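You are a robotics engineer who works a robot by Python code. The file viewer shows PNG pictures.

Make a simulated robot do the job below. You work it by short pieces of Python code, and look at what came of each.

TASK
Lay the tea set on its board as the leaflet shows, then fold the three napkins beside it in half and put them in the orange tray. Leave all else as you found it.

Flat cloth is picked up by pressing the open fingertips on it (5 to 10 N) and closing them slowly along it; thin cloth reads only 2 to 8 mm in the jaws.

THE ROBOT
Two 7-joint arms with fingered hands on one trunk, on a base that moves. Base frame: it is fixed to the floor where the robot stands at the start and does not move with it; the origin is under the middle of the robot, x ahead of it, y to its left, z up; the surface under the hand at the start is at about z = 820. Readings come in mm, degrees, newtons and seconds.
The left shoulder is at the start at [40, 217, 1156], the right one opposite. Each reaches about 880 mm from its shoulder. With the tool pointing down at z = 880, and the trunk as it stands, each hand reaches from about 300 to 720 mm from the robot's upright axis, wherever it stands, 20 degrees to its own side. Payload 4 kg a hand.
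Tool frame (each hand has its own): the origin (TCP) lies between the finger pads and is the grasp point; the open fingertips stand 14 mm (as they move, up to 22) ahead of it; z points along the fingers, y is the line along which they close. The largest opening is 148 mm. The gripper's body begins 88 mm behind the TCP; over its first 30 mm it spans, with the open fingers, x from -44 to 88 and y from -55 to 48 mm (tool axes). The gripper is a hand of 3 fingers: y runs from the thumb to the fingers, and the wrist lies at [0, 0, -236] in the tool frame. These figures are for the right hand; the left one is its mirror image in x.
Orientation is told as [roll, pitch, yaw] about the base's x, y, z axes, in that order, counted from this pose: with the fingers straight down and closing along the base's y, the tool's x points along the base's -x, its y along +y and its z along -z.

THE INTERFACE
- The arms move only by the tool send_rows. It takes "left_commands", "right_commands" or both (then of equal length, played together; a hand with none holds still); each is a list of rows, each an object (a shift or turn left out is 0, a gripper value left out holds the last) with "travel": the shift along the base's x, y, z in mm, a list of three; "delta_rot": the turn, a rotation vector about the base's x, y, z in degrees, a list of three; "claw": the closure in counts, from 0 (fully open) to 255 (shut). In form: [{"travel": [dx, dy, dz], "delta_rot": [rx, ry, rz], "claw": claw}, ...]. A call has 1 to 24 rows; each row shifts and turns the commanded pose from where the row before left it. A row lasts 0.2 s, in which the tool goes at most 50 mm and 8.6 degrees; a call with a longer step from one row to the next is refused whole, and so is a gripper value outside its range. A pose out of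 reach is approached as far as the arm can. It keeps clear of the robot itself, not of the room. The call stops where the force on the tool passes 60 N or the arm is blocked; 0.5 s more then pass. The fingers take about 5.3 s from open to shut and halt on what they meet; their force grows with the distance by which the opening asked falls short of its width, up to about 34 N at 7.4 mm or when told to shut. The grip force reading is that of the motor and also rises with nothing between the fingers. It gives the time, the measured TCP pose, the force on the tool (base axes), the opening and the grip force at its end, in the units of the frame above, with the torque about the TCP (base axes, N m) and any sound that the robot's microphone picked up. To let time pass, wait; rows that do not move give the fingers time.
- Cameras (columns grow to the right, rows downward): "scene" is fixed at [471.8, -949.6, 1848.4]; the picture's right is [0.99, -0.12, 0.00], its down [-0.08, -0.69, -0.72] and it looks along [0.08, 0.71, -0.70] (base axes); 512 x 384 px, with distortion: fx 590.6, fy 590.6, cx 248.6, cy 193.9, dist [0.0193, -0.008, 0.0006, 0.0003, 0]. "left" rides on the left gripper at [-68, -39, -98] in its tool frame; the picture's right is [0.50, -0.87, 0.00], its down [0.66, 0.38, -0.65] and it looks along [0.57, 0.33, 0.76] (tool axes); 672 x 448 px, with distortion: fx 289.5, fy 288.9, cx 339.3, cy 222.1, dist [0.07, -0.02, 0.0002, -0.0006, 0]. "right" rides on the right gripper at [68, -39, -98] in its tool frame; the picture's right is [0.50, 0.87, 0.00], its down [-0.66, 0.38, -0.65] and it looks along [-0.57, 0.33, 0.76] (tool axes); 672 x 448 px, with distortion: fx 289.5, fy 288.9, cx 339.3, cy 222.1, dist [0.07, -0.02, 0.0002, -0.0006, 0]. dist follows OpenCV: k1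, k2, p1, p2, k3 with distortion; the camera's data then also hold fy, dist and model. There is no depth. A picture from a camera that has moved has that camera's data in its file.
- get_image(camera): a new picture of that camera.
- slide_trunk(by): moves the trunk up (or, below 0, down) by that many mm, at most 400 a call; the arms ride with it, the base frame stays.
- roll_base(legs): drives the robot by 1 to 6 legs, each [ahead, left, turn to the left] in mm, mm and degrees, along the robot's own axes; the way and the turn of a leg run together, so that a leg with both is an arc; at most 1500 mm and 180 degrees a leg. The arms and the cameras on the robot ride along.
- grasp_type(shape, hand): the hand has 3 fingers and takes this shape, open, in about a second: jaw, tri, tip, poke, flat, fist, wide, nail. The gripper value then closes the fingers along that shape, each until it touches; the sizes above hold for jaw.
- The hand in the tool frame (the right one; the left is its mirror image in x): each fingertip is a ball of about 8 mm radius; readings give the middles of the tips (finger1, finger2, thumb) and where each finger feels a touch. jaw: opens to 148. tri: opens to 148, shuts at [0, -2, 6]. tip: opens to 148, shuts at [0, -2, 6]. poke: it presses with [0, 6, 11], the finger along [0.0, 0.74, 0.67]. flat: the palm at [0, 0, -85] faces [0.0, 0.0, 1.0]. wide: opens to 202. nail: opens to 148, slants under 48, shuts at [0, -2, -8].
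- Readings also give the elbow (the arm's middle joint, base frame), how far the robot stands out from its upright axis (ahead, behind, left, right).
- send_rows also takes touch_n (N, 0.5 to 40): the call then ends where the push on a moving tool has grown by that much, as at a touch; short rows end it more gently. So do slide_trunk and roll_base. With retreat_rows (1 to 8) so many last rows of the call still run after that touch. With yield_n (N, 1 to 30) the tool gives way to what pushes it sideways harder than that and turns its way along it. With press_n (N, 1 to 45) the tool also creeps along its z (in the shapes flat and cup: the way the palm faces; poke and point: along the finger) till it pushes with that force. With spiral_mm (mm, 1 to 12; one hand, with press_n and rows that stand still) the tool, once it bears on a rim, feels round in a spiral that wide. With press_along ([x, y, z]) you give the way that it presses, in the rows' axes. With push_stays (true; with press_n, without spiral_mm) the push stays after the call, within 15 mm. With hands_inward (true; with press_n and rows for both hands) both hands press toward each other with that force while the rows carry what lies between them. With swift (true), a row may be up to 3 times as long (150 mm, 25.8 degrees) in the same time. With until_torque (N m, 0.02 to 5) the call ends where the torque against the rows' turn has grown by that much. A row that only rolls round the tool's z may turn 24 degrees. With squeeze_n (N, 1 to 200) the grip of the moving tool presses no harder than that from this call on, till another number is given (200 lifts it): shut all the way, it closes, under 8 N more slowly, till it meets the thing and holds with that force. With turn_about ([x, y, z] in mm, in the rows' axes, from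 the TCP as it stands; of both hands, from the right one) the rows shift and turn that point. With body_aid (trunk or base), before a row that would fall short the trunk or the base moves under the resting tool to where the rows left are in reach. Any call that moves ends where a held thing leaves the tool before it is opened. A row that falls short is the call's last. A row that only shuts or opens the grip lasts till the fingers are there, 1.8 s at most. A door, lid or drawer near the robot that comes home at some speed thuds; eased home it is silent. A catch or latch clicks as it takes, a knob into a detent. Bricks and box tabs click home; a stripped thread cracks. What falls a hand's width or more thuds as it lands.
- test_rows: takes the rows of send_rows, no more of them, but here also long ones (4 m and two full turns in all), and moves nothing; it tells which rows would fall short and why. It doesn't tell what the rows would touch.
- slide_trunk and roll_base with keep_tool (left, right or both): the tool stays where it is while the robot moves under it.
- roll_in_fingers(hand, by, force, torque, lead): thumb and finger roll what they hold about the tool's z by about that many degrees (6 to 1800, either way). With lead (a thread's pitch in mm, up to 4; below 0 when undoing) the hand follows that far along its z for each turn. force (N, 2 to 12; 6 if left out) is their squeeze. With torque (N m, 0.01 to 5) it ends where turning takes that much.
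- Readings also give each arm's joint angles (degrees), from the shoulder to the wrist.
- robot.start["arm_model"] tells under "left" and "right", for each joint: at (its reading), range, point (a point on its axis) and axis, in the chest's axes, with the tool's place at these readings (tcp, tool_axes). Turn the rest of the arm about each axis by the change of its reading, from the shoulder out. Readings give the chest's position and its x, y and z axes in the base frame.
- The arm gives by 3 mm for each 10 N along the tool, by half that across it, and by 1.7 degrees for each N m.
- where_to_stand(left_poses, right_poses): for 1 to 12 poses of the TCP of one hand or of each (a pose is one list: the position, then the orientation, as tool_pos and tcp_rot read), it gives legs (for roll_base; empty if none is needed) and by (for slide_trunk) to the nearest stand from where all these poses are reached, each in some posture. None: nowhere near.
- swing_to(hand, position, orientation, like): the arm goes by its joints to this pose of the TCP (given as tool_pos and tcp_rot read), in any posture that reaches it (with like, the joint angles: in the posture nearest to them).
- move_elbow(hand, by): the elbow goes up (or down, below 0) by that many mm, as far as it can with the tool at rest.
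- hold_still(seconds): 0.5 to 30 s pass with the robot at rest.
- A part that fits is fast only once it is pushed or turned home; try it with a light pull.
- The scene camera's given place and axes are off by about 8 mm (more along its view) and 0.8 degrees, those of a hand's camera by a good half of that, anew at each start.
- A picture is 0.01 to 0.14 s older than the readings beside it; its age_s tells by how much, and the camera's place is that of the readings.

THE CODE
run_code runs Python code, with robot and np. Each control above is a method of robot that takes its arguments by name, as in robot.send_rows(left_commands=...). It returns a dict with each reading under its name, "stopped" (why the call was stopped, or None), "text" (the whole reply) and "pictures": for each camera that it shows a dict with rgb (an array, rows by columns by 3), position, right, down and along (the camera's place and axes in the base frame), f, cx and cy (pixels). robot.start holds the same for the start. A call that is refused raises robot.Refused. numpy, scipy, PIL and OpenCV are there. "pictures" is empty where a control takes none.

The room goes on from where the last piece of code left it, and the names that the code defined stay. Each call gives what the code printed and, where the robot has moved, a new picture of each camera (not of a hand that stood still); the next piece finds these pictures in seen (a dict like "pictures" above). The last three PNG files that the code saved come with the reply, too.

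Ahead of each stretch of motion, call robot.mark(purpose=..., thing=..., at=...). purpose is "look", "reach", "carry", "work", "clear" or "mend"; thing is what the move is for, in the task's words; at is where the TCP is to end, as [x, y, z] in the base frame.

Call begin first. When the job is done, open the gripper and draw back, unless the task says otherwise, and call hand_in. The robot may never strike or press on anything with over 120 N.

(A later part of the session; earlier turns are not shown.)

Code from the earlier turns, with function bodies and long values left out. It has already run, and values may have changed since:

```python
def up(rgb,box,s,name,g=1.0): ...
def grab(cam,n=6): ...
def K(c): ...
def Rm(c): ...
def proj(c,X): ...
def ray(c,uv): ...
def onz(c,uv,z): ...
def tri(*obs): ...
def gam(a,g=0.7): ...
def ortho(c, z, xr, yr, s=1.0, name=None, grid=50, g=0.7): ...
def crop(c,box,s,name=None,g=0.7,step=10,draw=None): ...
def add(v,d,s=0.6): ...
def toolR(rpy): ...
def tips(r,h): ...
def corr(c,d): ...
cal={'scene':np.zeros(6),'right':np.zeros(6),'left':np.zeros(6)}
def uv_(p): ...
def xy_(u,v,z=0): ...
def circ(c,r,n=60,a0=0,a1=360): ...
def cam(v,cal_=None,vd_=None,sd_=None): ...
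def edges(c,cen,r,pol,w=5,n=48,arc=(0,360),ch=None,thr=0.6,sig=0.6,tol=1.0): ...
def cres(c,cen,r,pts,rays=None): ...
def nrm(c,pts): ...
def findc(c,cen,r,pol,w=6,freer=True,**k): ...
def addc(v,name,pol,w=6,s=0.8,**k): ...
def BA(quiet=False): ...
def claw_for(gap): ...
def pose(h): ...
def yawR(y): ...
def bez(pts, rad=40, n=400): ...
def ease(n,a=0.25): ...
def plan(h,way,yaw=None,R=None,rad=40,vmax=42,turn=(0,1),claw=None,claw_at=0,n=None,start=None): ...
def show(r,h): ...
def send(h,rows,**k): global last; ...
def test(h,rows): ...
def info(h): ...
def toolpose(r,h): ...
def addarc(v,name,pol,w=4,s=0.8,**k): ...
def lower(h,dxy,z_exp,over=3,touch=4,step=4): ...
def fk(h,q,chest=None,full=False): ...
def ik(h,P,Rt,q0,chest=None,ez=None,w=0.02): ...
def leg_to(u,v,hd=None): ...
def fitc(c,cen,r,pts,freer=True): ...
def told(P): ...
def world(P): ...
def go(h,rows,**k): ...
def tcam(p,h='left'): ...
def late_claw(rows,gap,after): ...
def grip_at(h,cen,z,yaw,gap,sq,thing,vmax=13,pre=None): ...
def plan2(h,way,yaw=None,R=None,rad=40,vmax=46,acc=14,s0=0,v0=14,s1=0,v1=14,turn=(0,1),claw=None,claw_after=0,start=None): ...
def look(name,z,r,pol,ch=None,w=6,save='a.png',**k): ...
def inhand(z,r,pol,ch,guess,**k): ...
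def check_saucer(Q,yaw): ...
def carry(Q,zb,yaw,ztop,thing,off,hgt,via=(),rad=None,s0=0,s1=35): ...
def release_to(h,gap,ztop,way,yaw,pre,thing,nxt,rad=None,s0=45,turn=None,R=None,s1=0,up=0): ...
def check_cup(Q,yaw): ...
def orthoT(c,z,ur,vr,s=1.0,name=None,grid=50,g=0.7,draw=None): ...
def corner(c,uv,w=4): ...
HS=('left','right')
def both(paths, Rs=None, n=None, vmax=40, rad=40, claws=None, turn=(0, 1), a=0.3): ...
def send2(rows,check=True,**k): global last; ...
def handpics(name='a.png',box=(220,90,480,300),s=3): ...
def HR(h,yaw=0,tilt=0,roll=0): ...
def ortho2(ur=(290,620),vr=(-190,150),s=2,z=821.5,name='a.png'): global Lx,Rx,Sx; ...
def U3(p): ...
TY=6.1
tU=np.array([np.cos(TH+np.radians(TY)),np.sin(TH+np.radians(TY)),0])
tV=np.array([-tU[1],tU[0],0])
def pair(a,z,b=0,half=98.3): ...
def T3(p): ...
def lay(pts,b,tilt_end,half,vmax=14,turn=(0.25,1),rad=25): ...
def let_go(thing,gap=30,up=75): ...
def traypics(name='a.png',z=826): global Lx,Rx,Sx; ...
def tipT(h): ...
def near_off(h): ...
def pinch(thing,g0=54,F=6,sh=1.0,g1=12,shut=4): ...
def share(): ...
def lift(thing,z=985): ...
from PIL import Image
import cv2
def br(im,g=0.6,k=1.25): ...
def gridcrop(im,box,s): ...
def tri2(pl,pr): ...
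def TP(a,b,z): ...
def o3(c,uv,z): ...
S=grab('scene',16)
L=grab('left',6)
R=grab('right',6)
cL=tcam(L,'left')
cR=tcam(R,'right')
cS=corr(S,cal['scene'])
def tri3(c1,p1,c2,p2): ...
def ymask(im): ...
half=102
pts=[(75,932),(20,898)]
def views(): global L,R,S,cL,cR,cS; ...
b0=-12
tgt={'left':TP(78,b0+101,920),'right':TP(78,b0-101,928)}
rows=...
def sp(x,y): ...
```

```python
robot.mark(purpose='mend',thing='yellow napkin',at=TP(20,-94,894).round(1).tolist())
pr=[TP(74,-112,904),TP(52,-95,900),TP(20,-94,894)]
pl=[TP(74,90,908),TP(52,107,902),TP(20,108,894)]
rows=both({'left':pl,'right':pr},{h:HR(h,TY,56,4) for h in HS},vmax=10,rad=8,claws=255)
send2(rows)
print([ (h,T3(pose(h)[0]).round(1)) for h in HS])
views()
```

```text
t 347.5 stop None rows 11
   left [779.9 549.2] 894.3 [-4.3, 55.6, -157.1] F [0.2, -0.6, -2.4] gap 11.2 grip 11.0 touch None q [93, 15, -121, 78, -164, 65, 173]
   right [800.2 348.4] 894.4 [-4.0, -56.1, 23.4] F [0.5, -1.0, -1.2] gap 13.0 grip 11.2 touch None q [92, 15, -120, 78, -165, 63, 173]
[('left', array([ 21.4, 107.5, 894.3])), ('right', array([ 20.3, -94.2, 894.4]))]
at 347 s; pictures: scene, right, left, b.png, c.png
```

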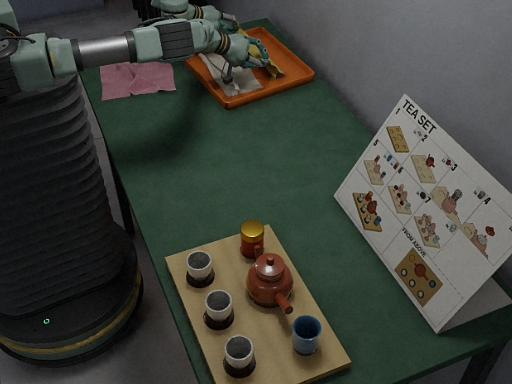

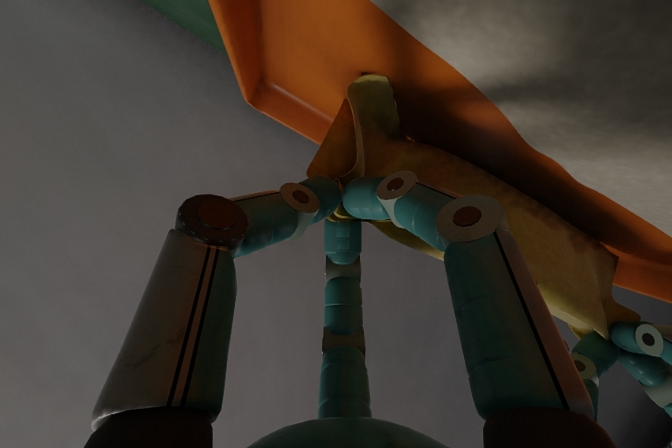

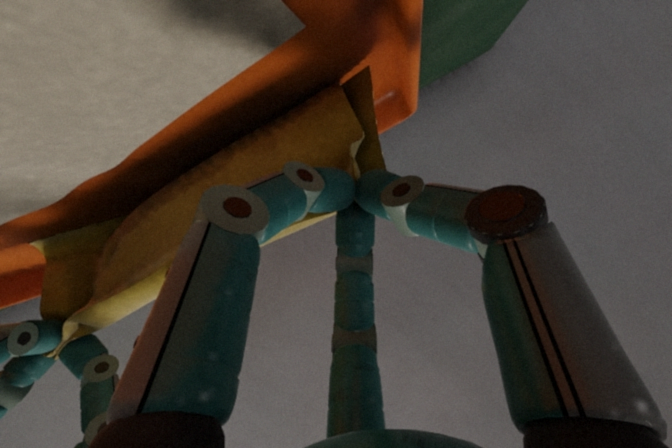

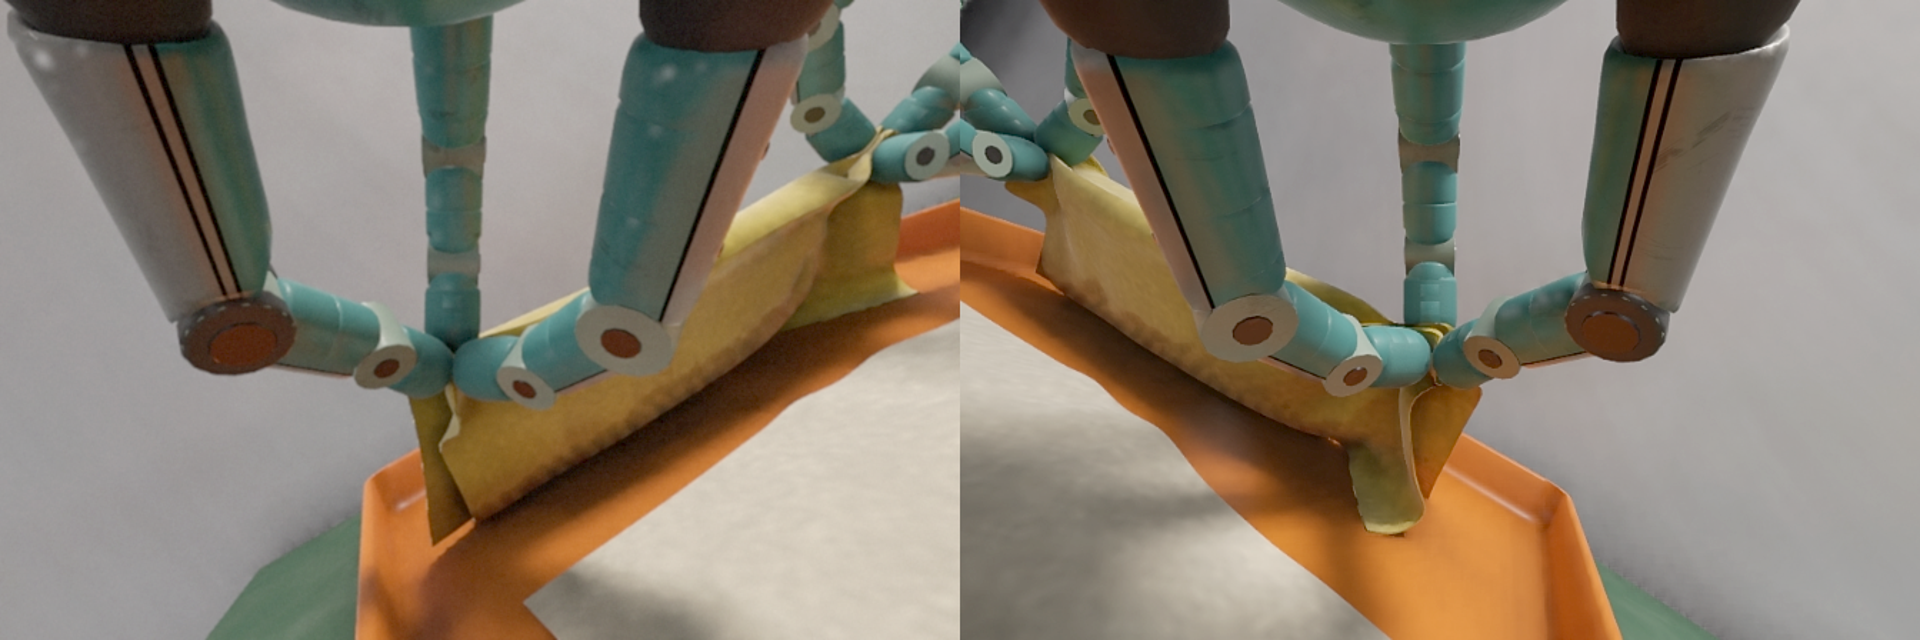

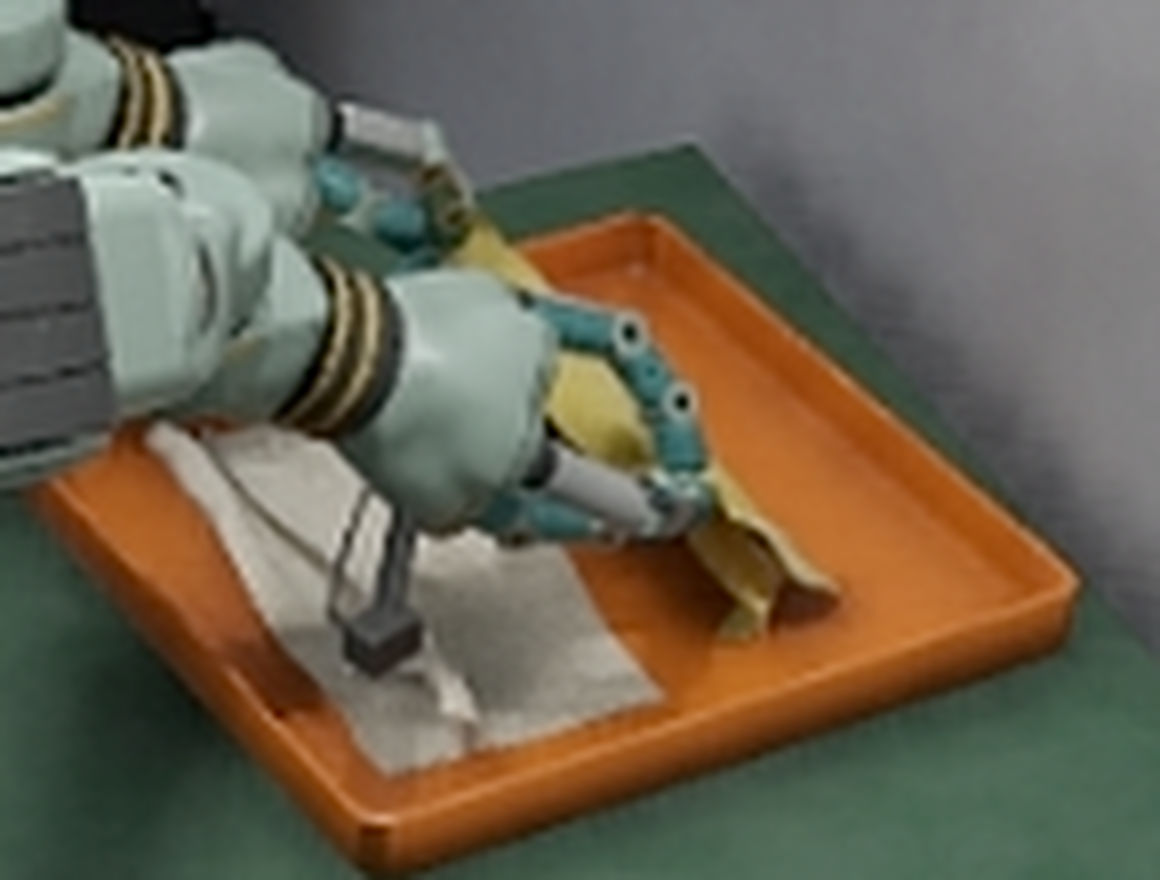

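```python
Image.fromarray(np.hstack([gridcrop(R['rgb'],(290,50,450,200),5.5),gridcrop(L['rgb'],(0,190,160,340),5.5)])).save('a.png')
for z in (825,830):
    print(z,'tip',o3(cL,(30,243),z),o3(cR,(386,77),z),'edge kink',o3(cR,(402,138),z),o3(cL,(120,221),z),'far corner',o3(cS,sp(838,592),z), 'farL',o3(cL,(369,66),z))
print(tri3(cL,(30,243),cR,(386,77)),tri3(cL,(46,258),cR,(347,95)))
```

```text
825 tip [  41.8 -101.1  825. ] [ 41.5 -98.  825. ] edge kink [104.4 -53.1 825. ] [ 87.9 -82.3 825. ] far corner [ 95.1 -96.1 825. ] farL [ 84.4 139.2 825. ]
830 tip [ 31.7 -84.2 830. ] [  31.  -100.3  830. ] edge kink [ 89.4 -58.6 830. ] [ 74.4 -66.8 830. ] far corner [  91.  -102.5  830. ] farL [ 71.3 138.8 830. ]
(array([ 40.1, -98.3, 825.7]), 0.2) (array([  51.7, -110.1,  836.7]), 3.9)
at 347 s; pictures: a.png
```

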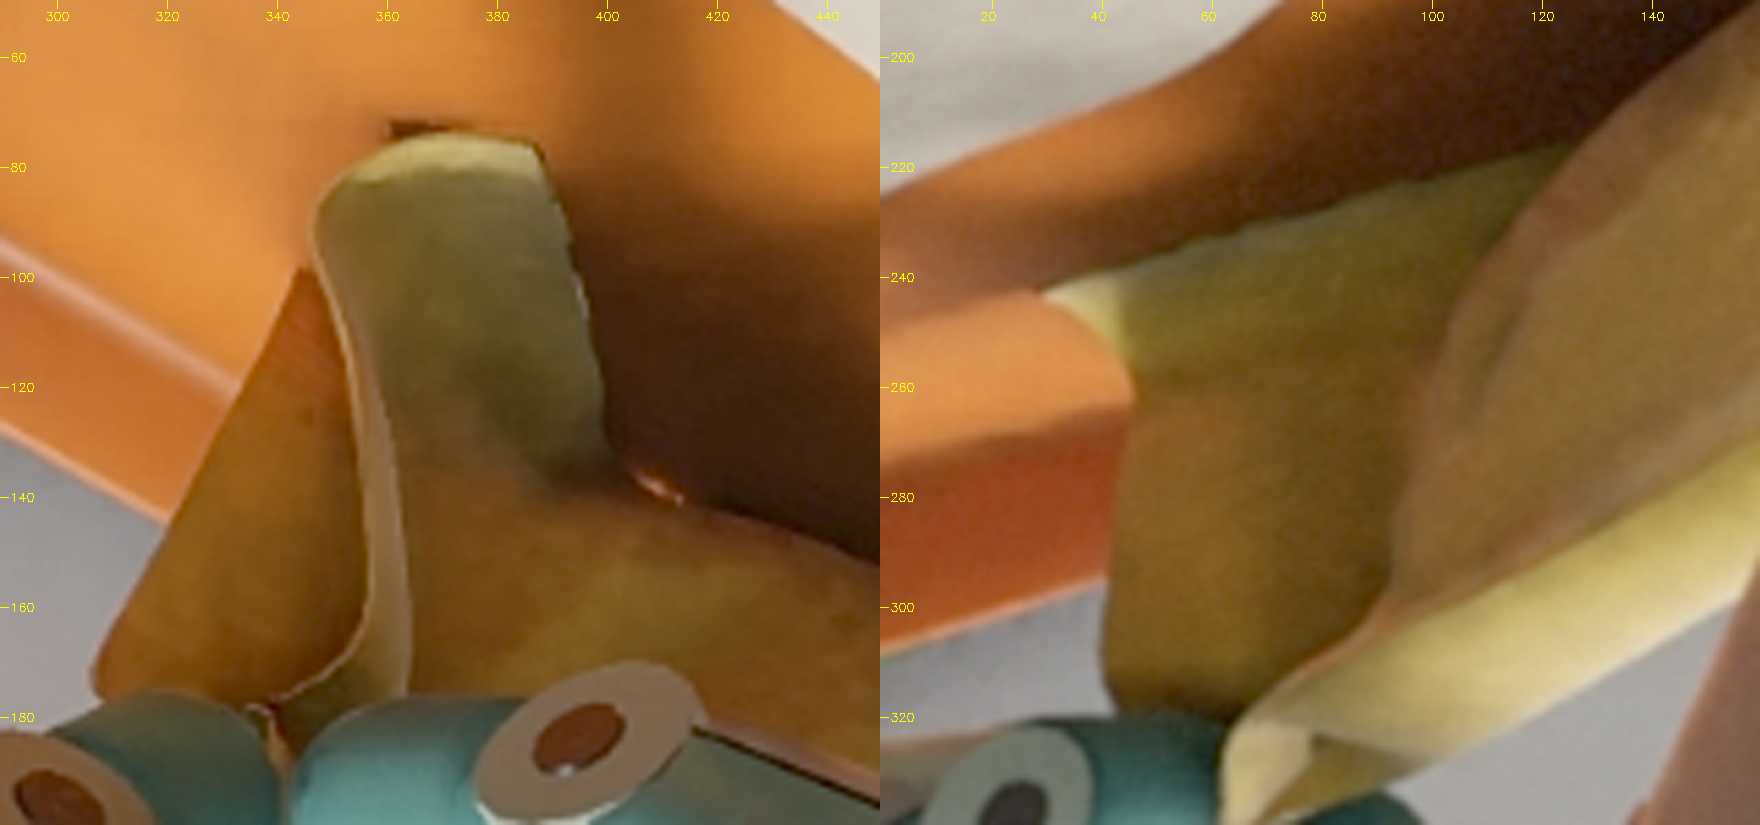

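```python
from scipy.spatial.transform import Rotation as Rot
Rr0=HR('right',TY,52,4)
print(type(Rr0), Rr0.as_matrix().round(2) if hasattr(Rr0,'as_matrix') else Rr0)
# HR is the turn from the tool-down pose: its own axis is -z of that frame
def HRr(h,yaw,tilt,roll,spin):
    return HR(h,yaw,tilt,roll)*Rot.from_rotvec([0,0,np.radians(spin if h=='right' else -spin)])
Rn=HRr('right',TY,52,4,42)
for nm,Q in (('now',Rr0),('new',Rn)):
    th=Q.apply([0,-1,0]); ax=Q.apply([0,0,-1])
    print(nm,'thumb dir a,b,z',round(th@tU,2),round(th@tV,2),round(th[2],2),'axis',round(ax@tU,2),round(ax@tV,2),round(ax[2],2))
print((pose('right')[1]*Rr0.inv()).magnitude()*57.3)
```

```text
<class 'scipy.spatial.transform._rotation.Rotation'> [[ 0.57 -0.34 -0.75]
 [ 0.24  0.94 -0.25]
 [ 0.79 -0.04  0.61]]
now thumb dir a,b,z -0.05 -1.0 0.04 axis 0.79 -0.07 -0.61
new thumb dir a,b,z 0.37 -0.74 0.56 axis 0.79 -0.07 -0.61
4.10674588966062
at 347 s; pictures: none, as the robot has not moved
```

```python
tgt={'left':TP(55,103,908),'right':TP(55,-99,921)}
robot.mark(purpose='mend',thing='yellow napkin',at=tgt['right'].round(1).tolist())
rows=both({'left':[tgt['left']],'right':[TP(30,-95,918),tgt['right']]},{'left':HR('left',TY,54,4),'right':HRr('right',TY,54,4,42)},n=9,rad=15,claws=255)
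send2(rows)
print([ (h,T3(pose(h)[0]).round(1)) for h in HS])
views()
```

```text
t 349.7 stop None rows 9
   left [812.5 549.2] 907.4 [-4.0, 54.7, -156.8] F [-0.3, -0.8, -2.2] gap 11.2 grip 10.6 touch None q [91, 13, -115, 68, -158, 61, 163]
   right [834.8 347.2] 920.8 [-44.0, -35.5, 77.3] F [-0.5, -0.9, -0.8] gap 13.0 grip 11.0 touch None q [98, 10, -128, 67, -147, 51, 130]
[('left', array([ 53.9, 104.1, 907.4])), ('right', array([ 54.6, -99.1, 920.8]))]
at 350 s; pictures: scene, right, left, b.png, c.png
```

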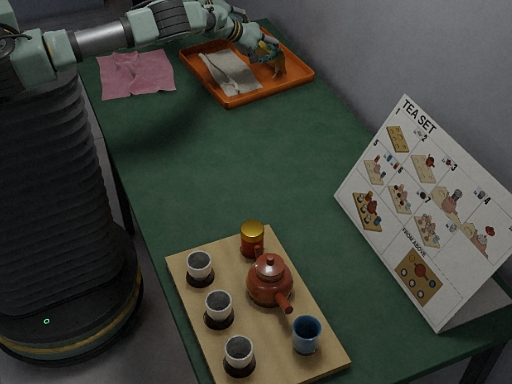

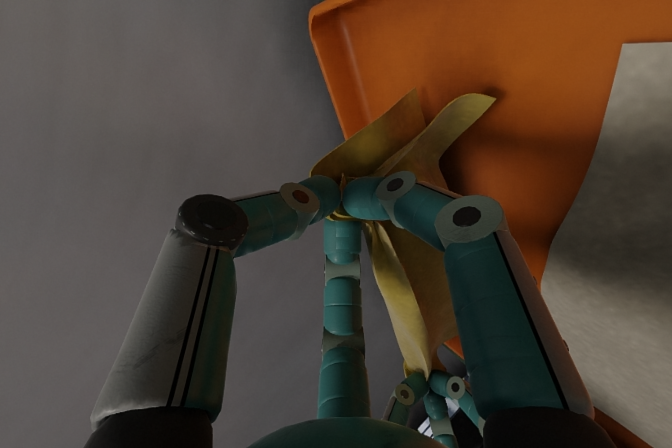

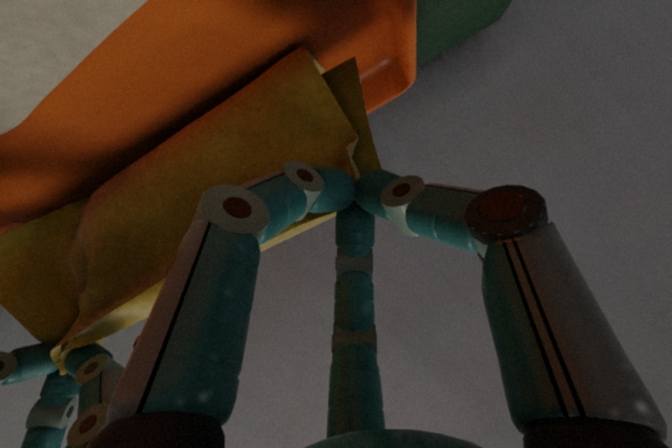

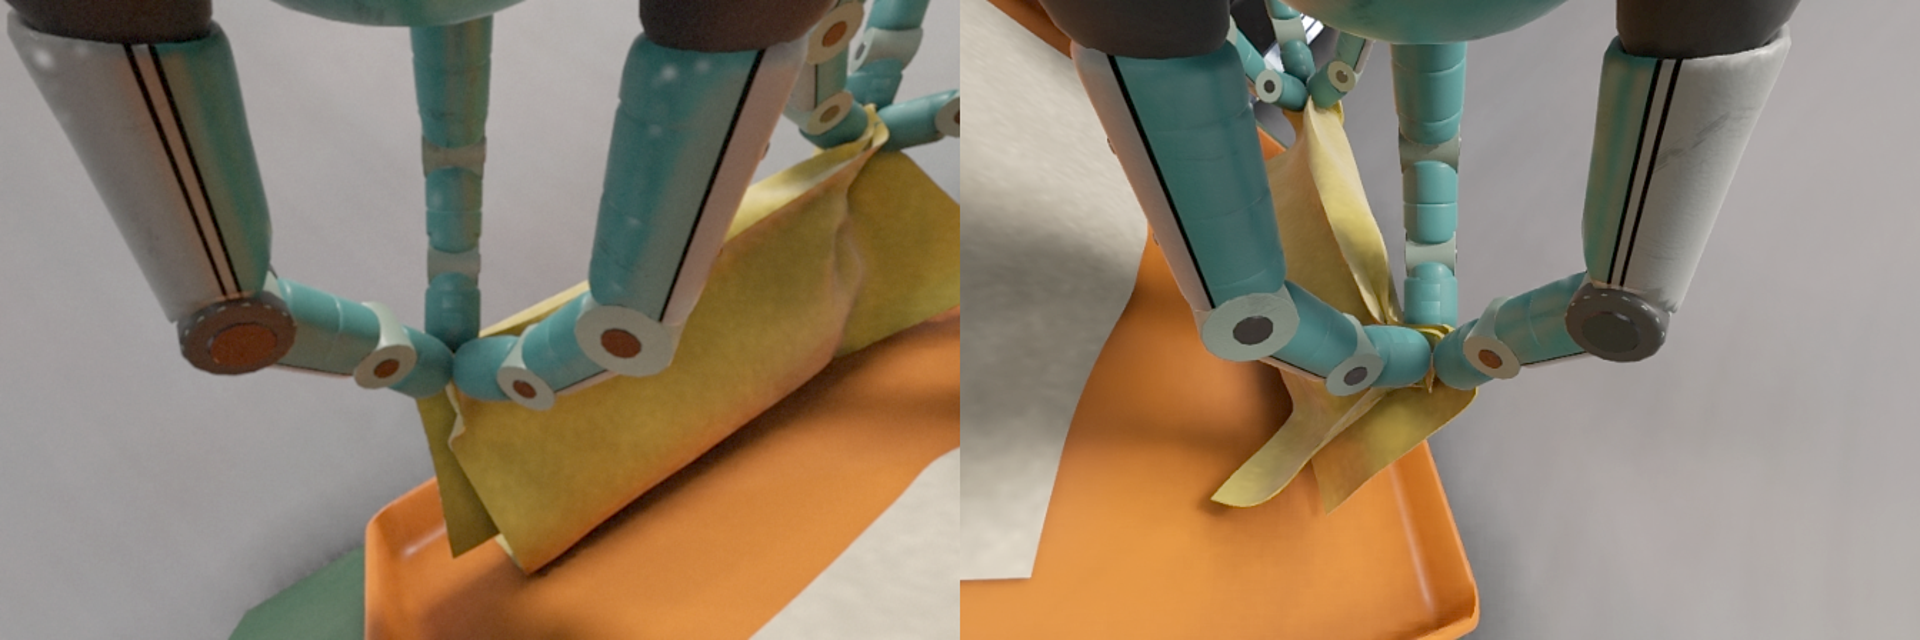

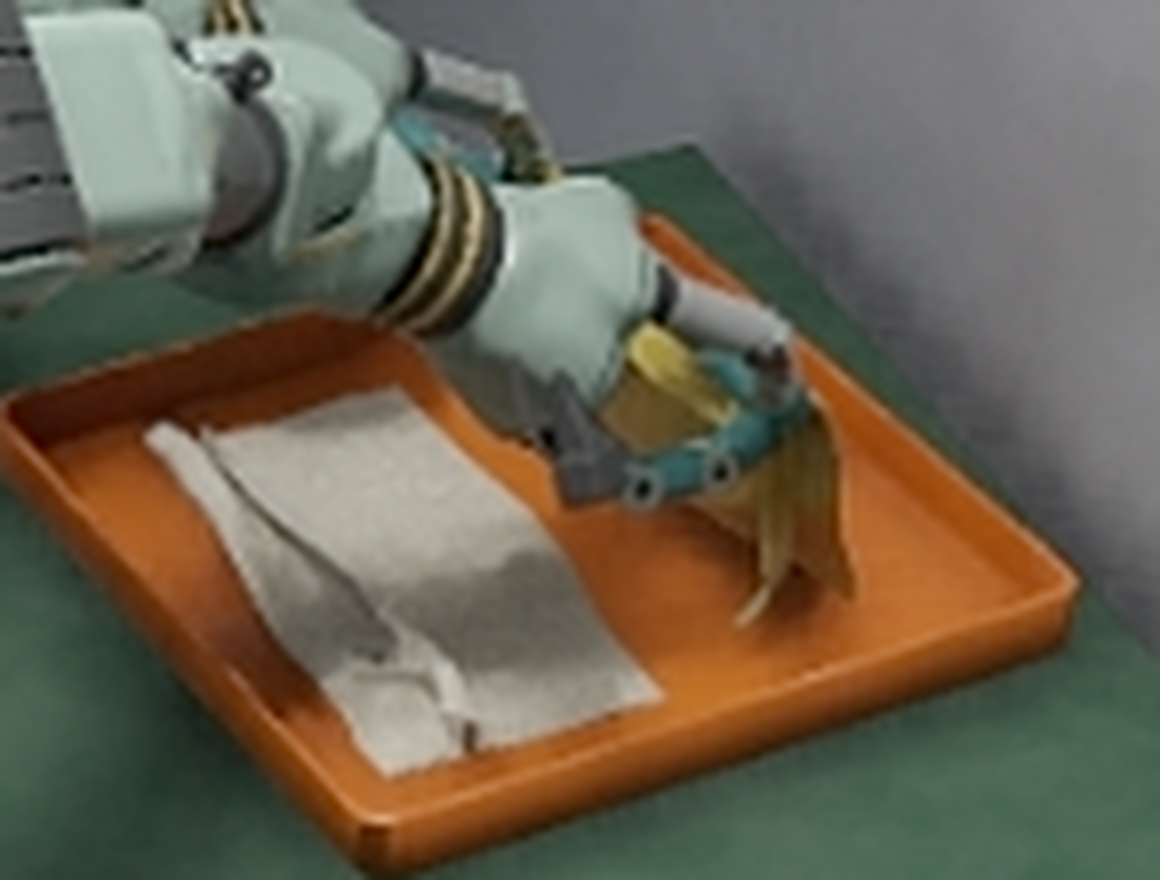

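```python
print(tri3(cR,(496,98),cS,sp(738,627)))
robot.mark(purpose='mend',thing='yellow napkin',at=TP(-70,-98,899).round(1).tolist())
r1=both({'left':[TP(0,104,908)],'right':[TP(0,-98,919)]},{'left':HR('left',TY,48,4),'right':HR('right',TY,48,4)},n=8,claws=255)
send2(r1)
print([ (h,T3(pose(h)[0]).round(1)) for h in HS])
views()
```

```text
(array([  39.6, -112.1,  835.7]), 2.2)
t 351.9 stop None rows 8
   left [759.2 542.9] 908.1 [-3.8, 47.9, -156.7] F [0.2, -0.2, -2.2] gap 11.2 grip 10.9 touch None q [94, 16, -115, 81, -154, 69, 161]
   right [780.  342.8] 918.5 [-4.6, -47.9, 24.1] F [0.9, 0.6, -0.5] gap 13.0 grip 10.8 touch None q [97, 16, -118, 81, -151, 65, 162]
[('left', array([  0.2, 103.4, 908.1])), ('right', array([ -0.4, -97.7, 918.5]))]
at 352 s; pictures: scene, right, left, b.png, c.png
```

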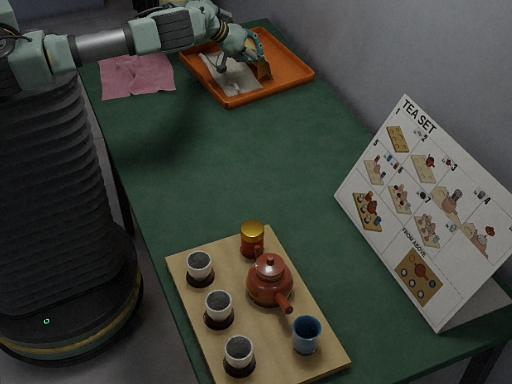

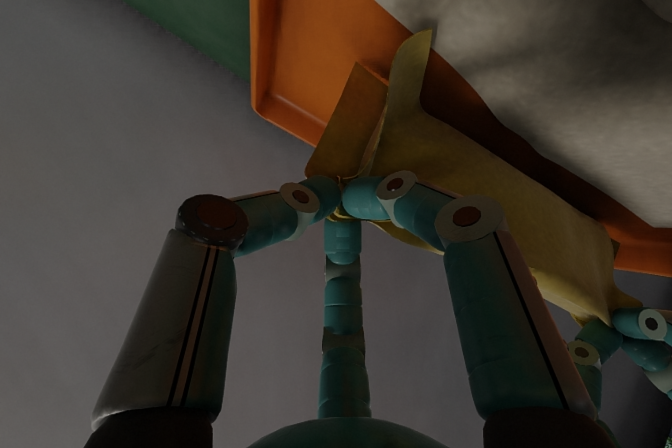

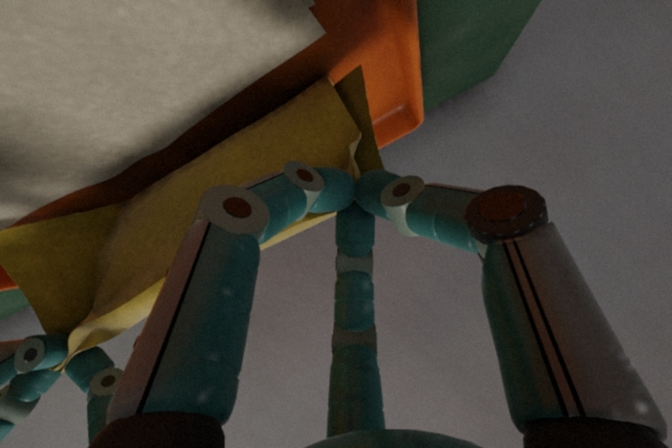

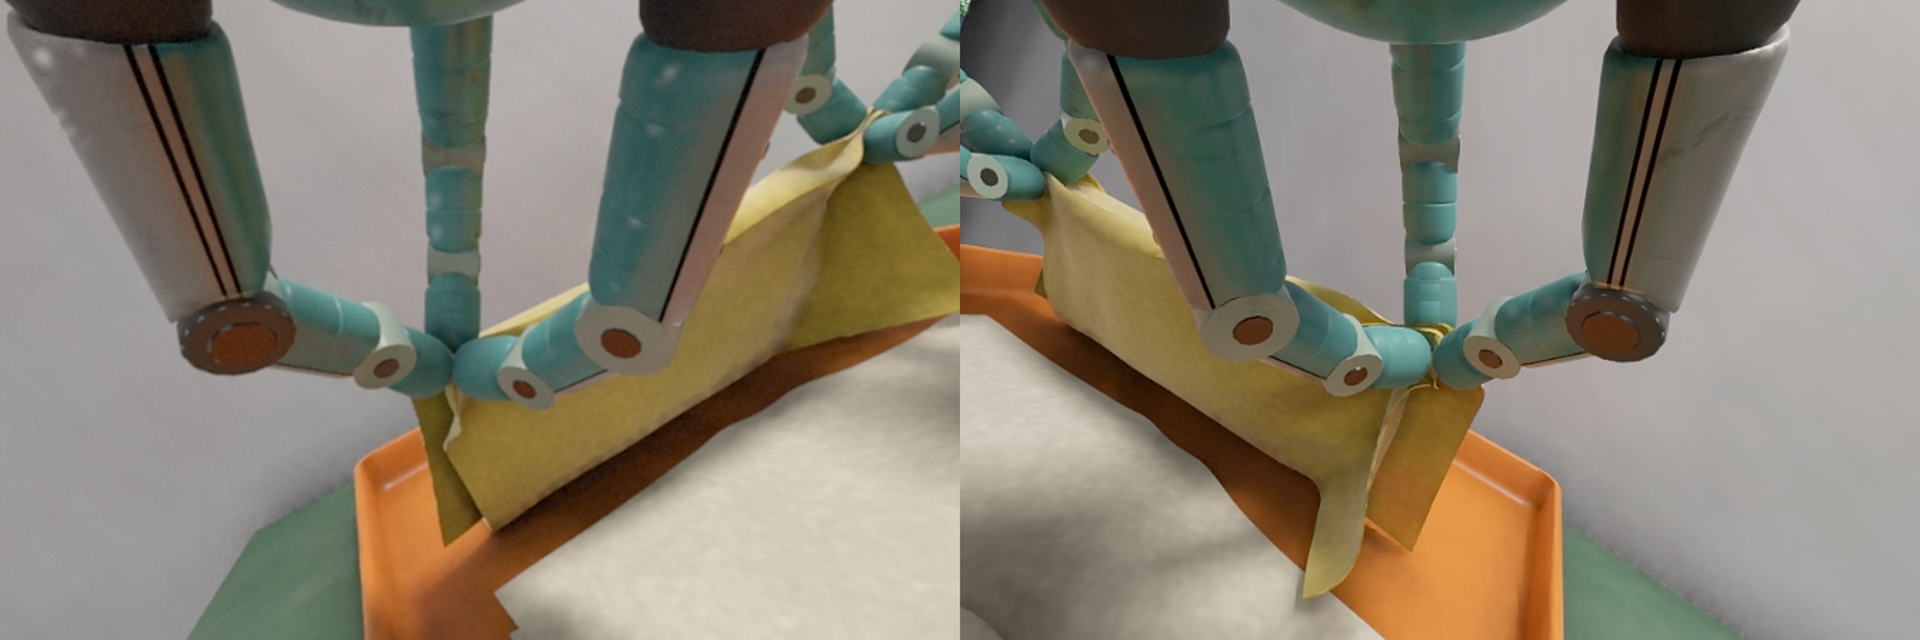

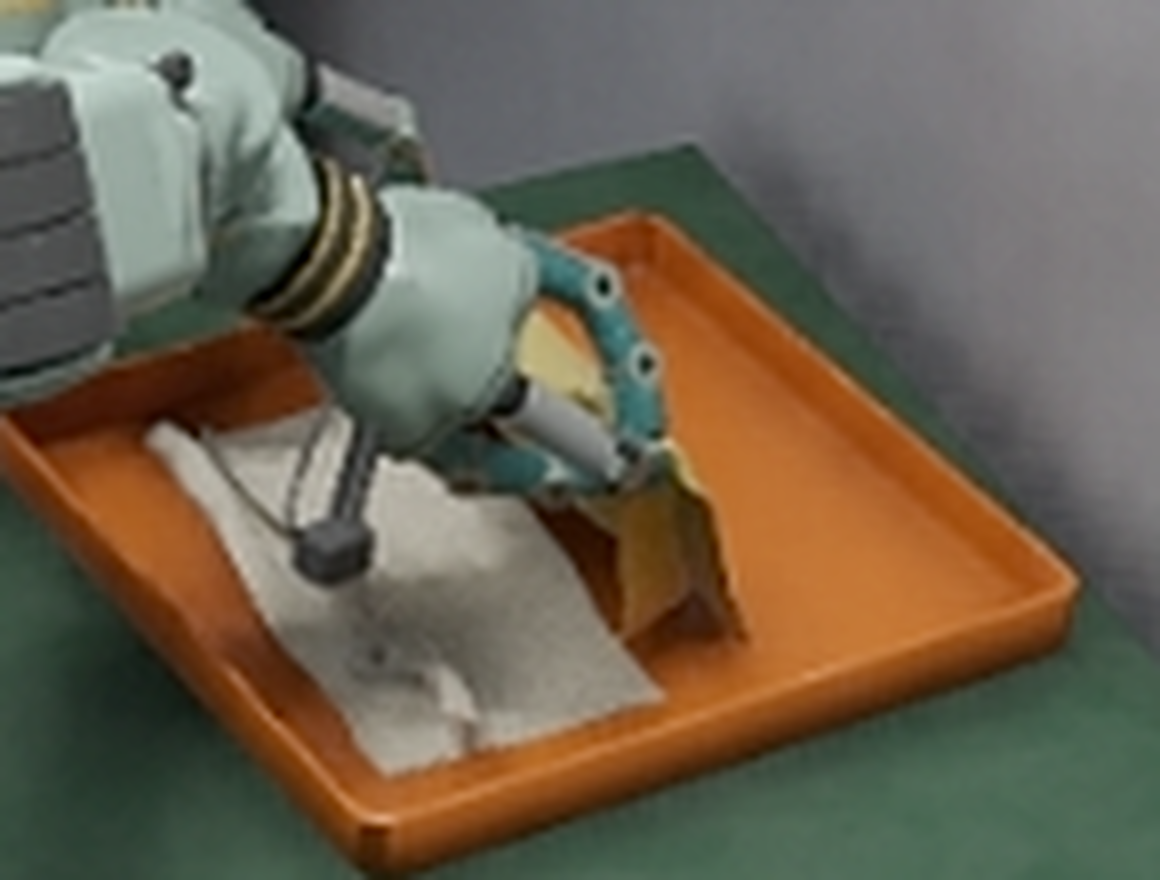

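```python
print(tri3(cR,(432,29),cS,sp(622,642)))
robot.mark(purpose='mend',thing='yellow napkin',at=TP(-62,-96,900).round(1).tolist())
r1=both({'left':[TP(-8,104,906),TP(-40,105,905),TP(-62,105,899)],'right':[TP(-6,-98,908),TP(-40,-97,908),TP(-62,-96,900)]},{h:HR(h,TY,34,4) for h in HS},vmax=11,rad=8,claws=255,turn=(0.3,1))
send2(r1)
print([ (h,T3(pose(h)[0]).round(1)) for h in HS])
views()
```

```text
(array([ -1.8, -94.4, 828.7]), 8.2)
t 354.2 stop None rows 8
   left [697.3 538.2] 899.3 [-4.0, 34.1, -156.9] F [-0.3, 0.0, -1.5] gap 11.2 grip 10.9 touch None q [98, 18, -115, 88, -139, 74, 153]
   right [719.  338.3] 900.7 [-4.1, -33.9, 23.0] F [-0.2, 0.3, -0.3] gap 13.0 grip 11.3 touch None q [100, 18, -117, 87, -136, 71, 152]
[('left', array([-61.8, 105.4, 899.3])), ('right', array([-61.6, -95.7, 900.7]))]
at 354 s; pictures: scene, right, left, b.png, c.png
```

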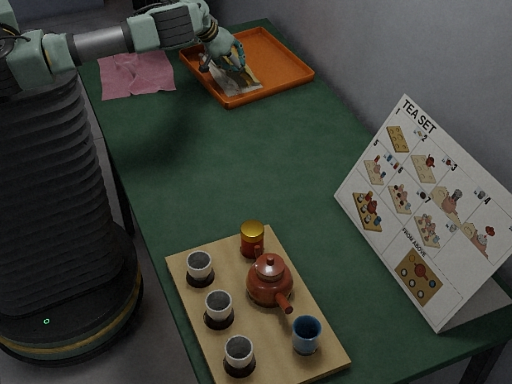

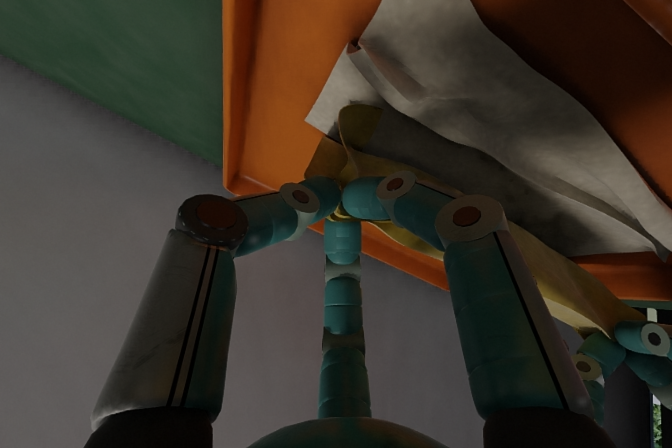

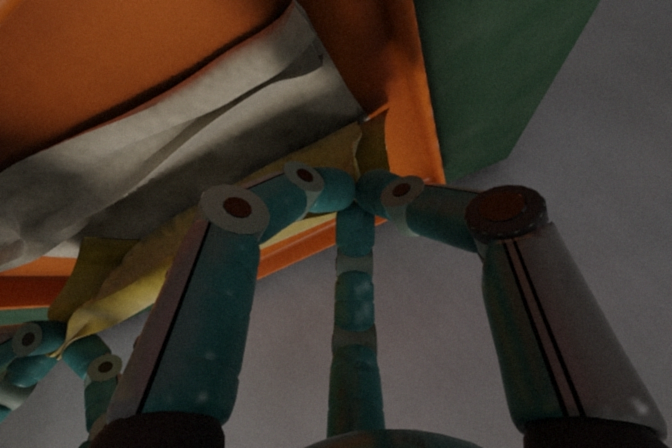

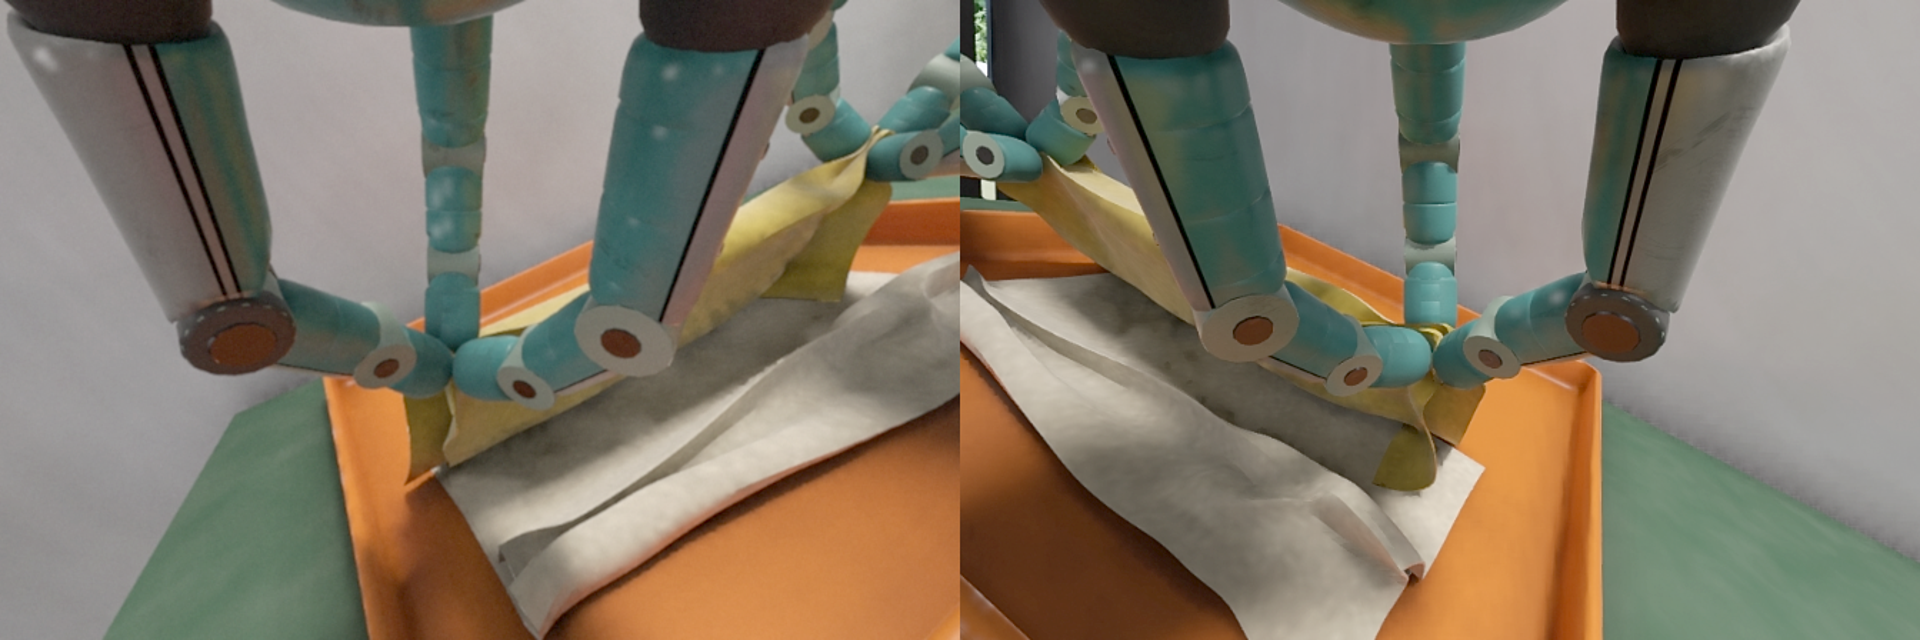

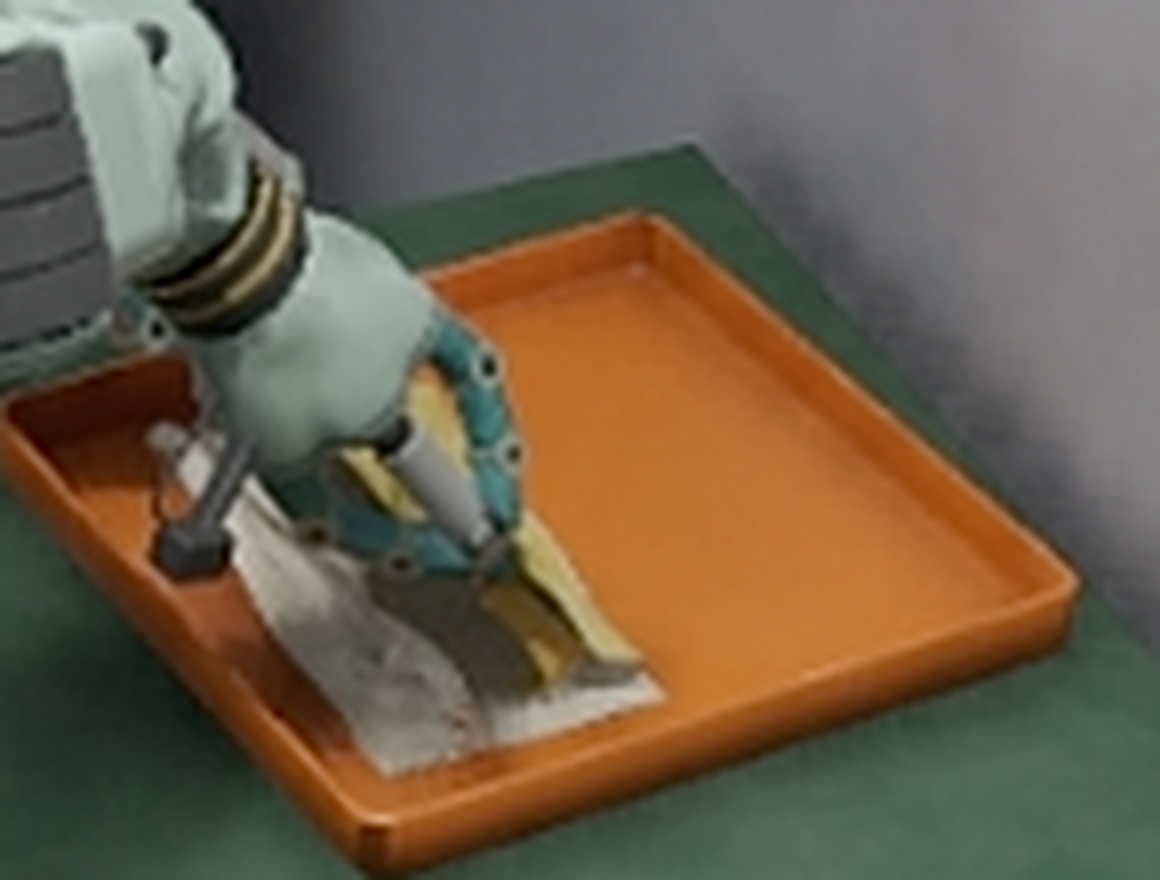

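```python
for px in [(223,60),(223,160),(232,60),(232,160)]: print(px,o3(cR,px,845))
for px in [(250,60),(246,150)]: print(px,o3(cR,px,824))
print('flap tip',tri3(cR,(382,108),cL,(84,238)))
print('far L corner',o3(cL,(388,109),826),'far R',o3(cR,(322,135),830))
traypics(z=829)
```

```text
(223, 60) [ -35.7 -173.4  845. ]
(223, 160) [  90.2 -171.4  845. ]
(232, 60) [ -39.4 -169.   845. ]
(232, 160) [  80.6 -163.7  845. ]
(250, 60) [ -20.  -166.8  824. ]
(246, 150) [  94.4 -159.   824. ]
flap tip (array([-47.1, -89.9, 826.6]), 0.8)
far L corner [ -3.4 137.  826. ] far R [   0.4 -109.9  830. ]
at 354 s; pictures: a.png
```

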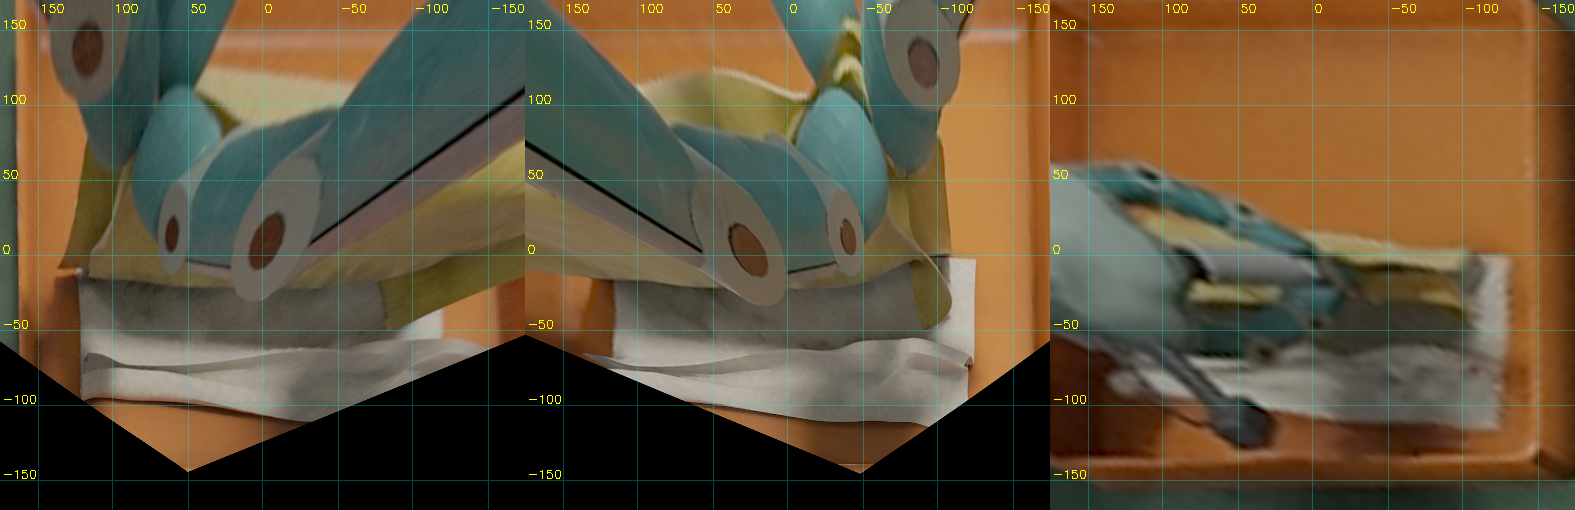

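```python
robot.mark(purpose='mend',thing='yellow napkin',at=TP(80,-178,936).round(1).tolist())
r1=both({'left':[TP(-45,105,915),TP(40,60,914),TP(80,21,912)],'right':[TP(-48,-96,935),TP(40,-140,942),TP(80,-178,936)]},{h:HR(h,TY,50,4) for h in HS},vmax=20,rad=25,claws=255)
send2(r1)
print([ (h,T3(pose(h)[0]).round(1)) for h in HS])
views()
```

```text
t 358.3 stop None rows 12
   left [847.2 468.6] 912.3 [-4.3, 50.0, -157.2] F [-0.1, -0.2, -1.9] gap 11.2 grip 10.7 touch None q [87, -4, -110, 39, -141, 57, 144]
   right [868.7 271.3] 936.7 [-3.7, -50.3, 23.0] F [0.5, -0.5, -0.4] gap 13.0 grip 11.3 touch None q [94, 19, -114, 59, -138, 49, 145]
[('left', array([ 79.8,  20.2, 912.3])), ('right', array([  80.2, -178.2,  936.7]))]
at 358 s; pictures: scene, right, left, b.png, c.png
```

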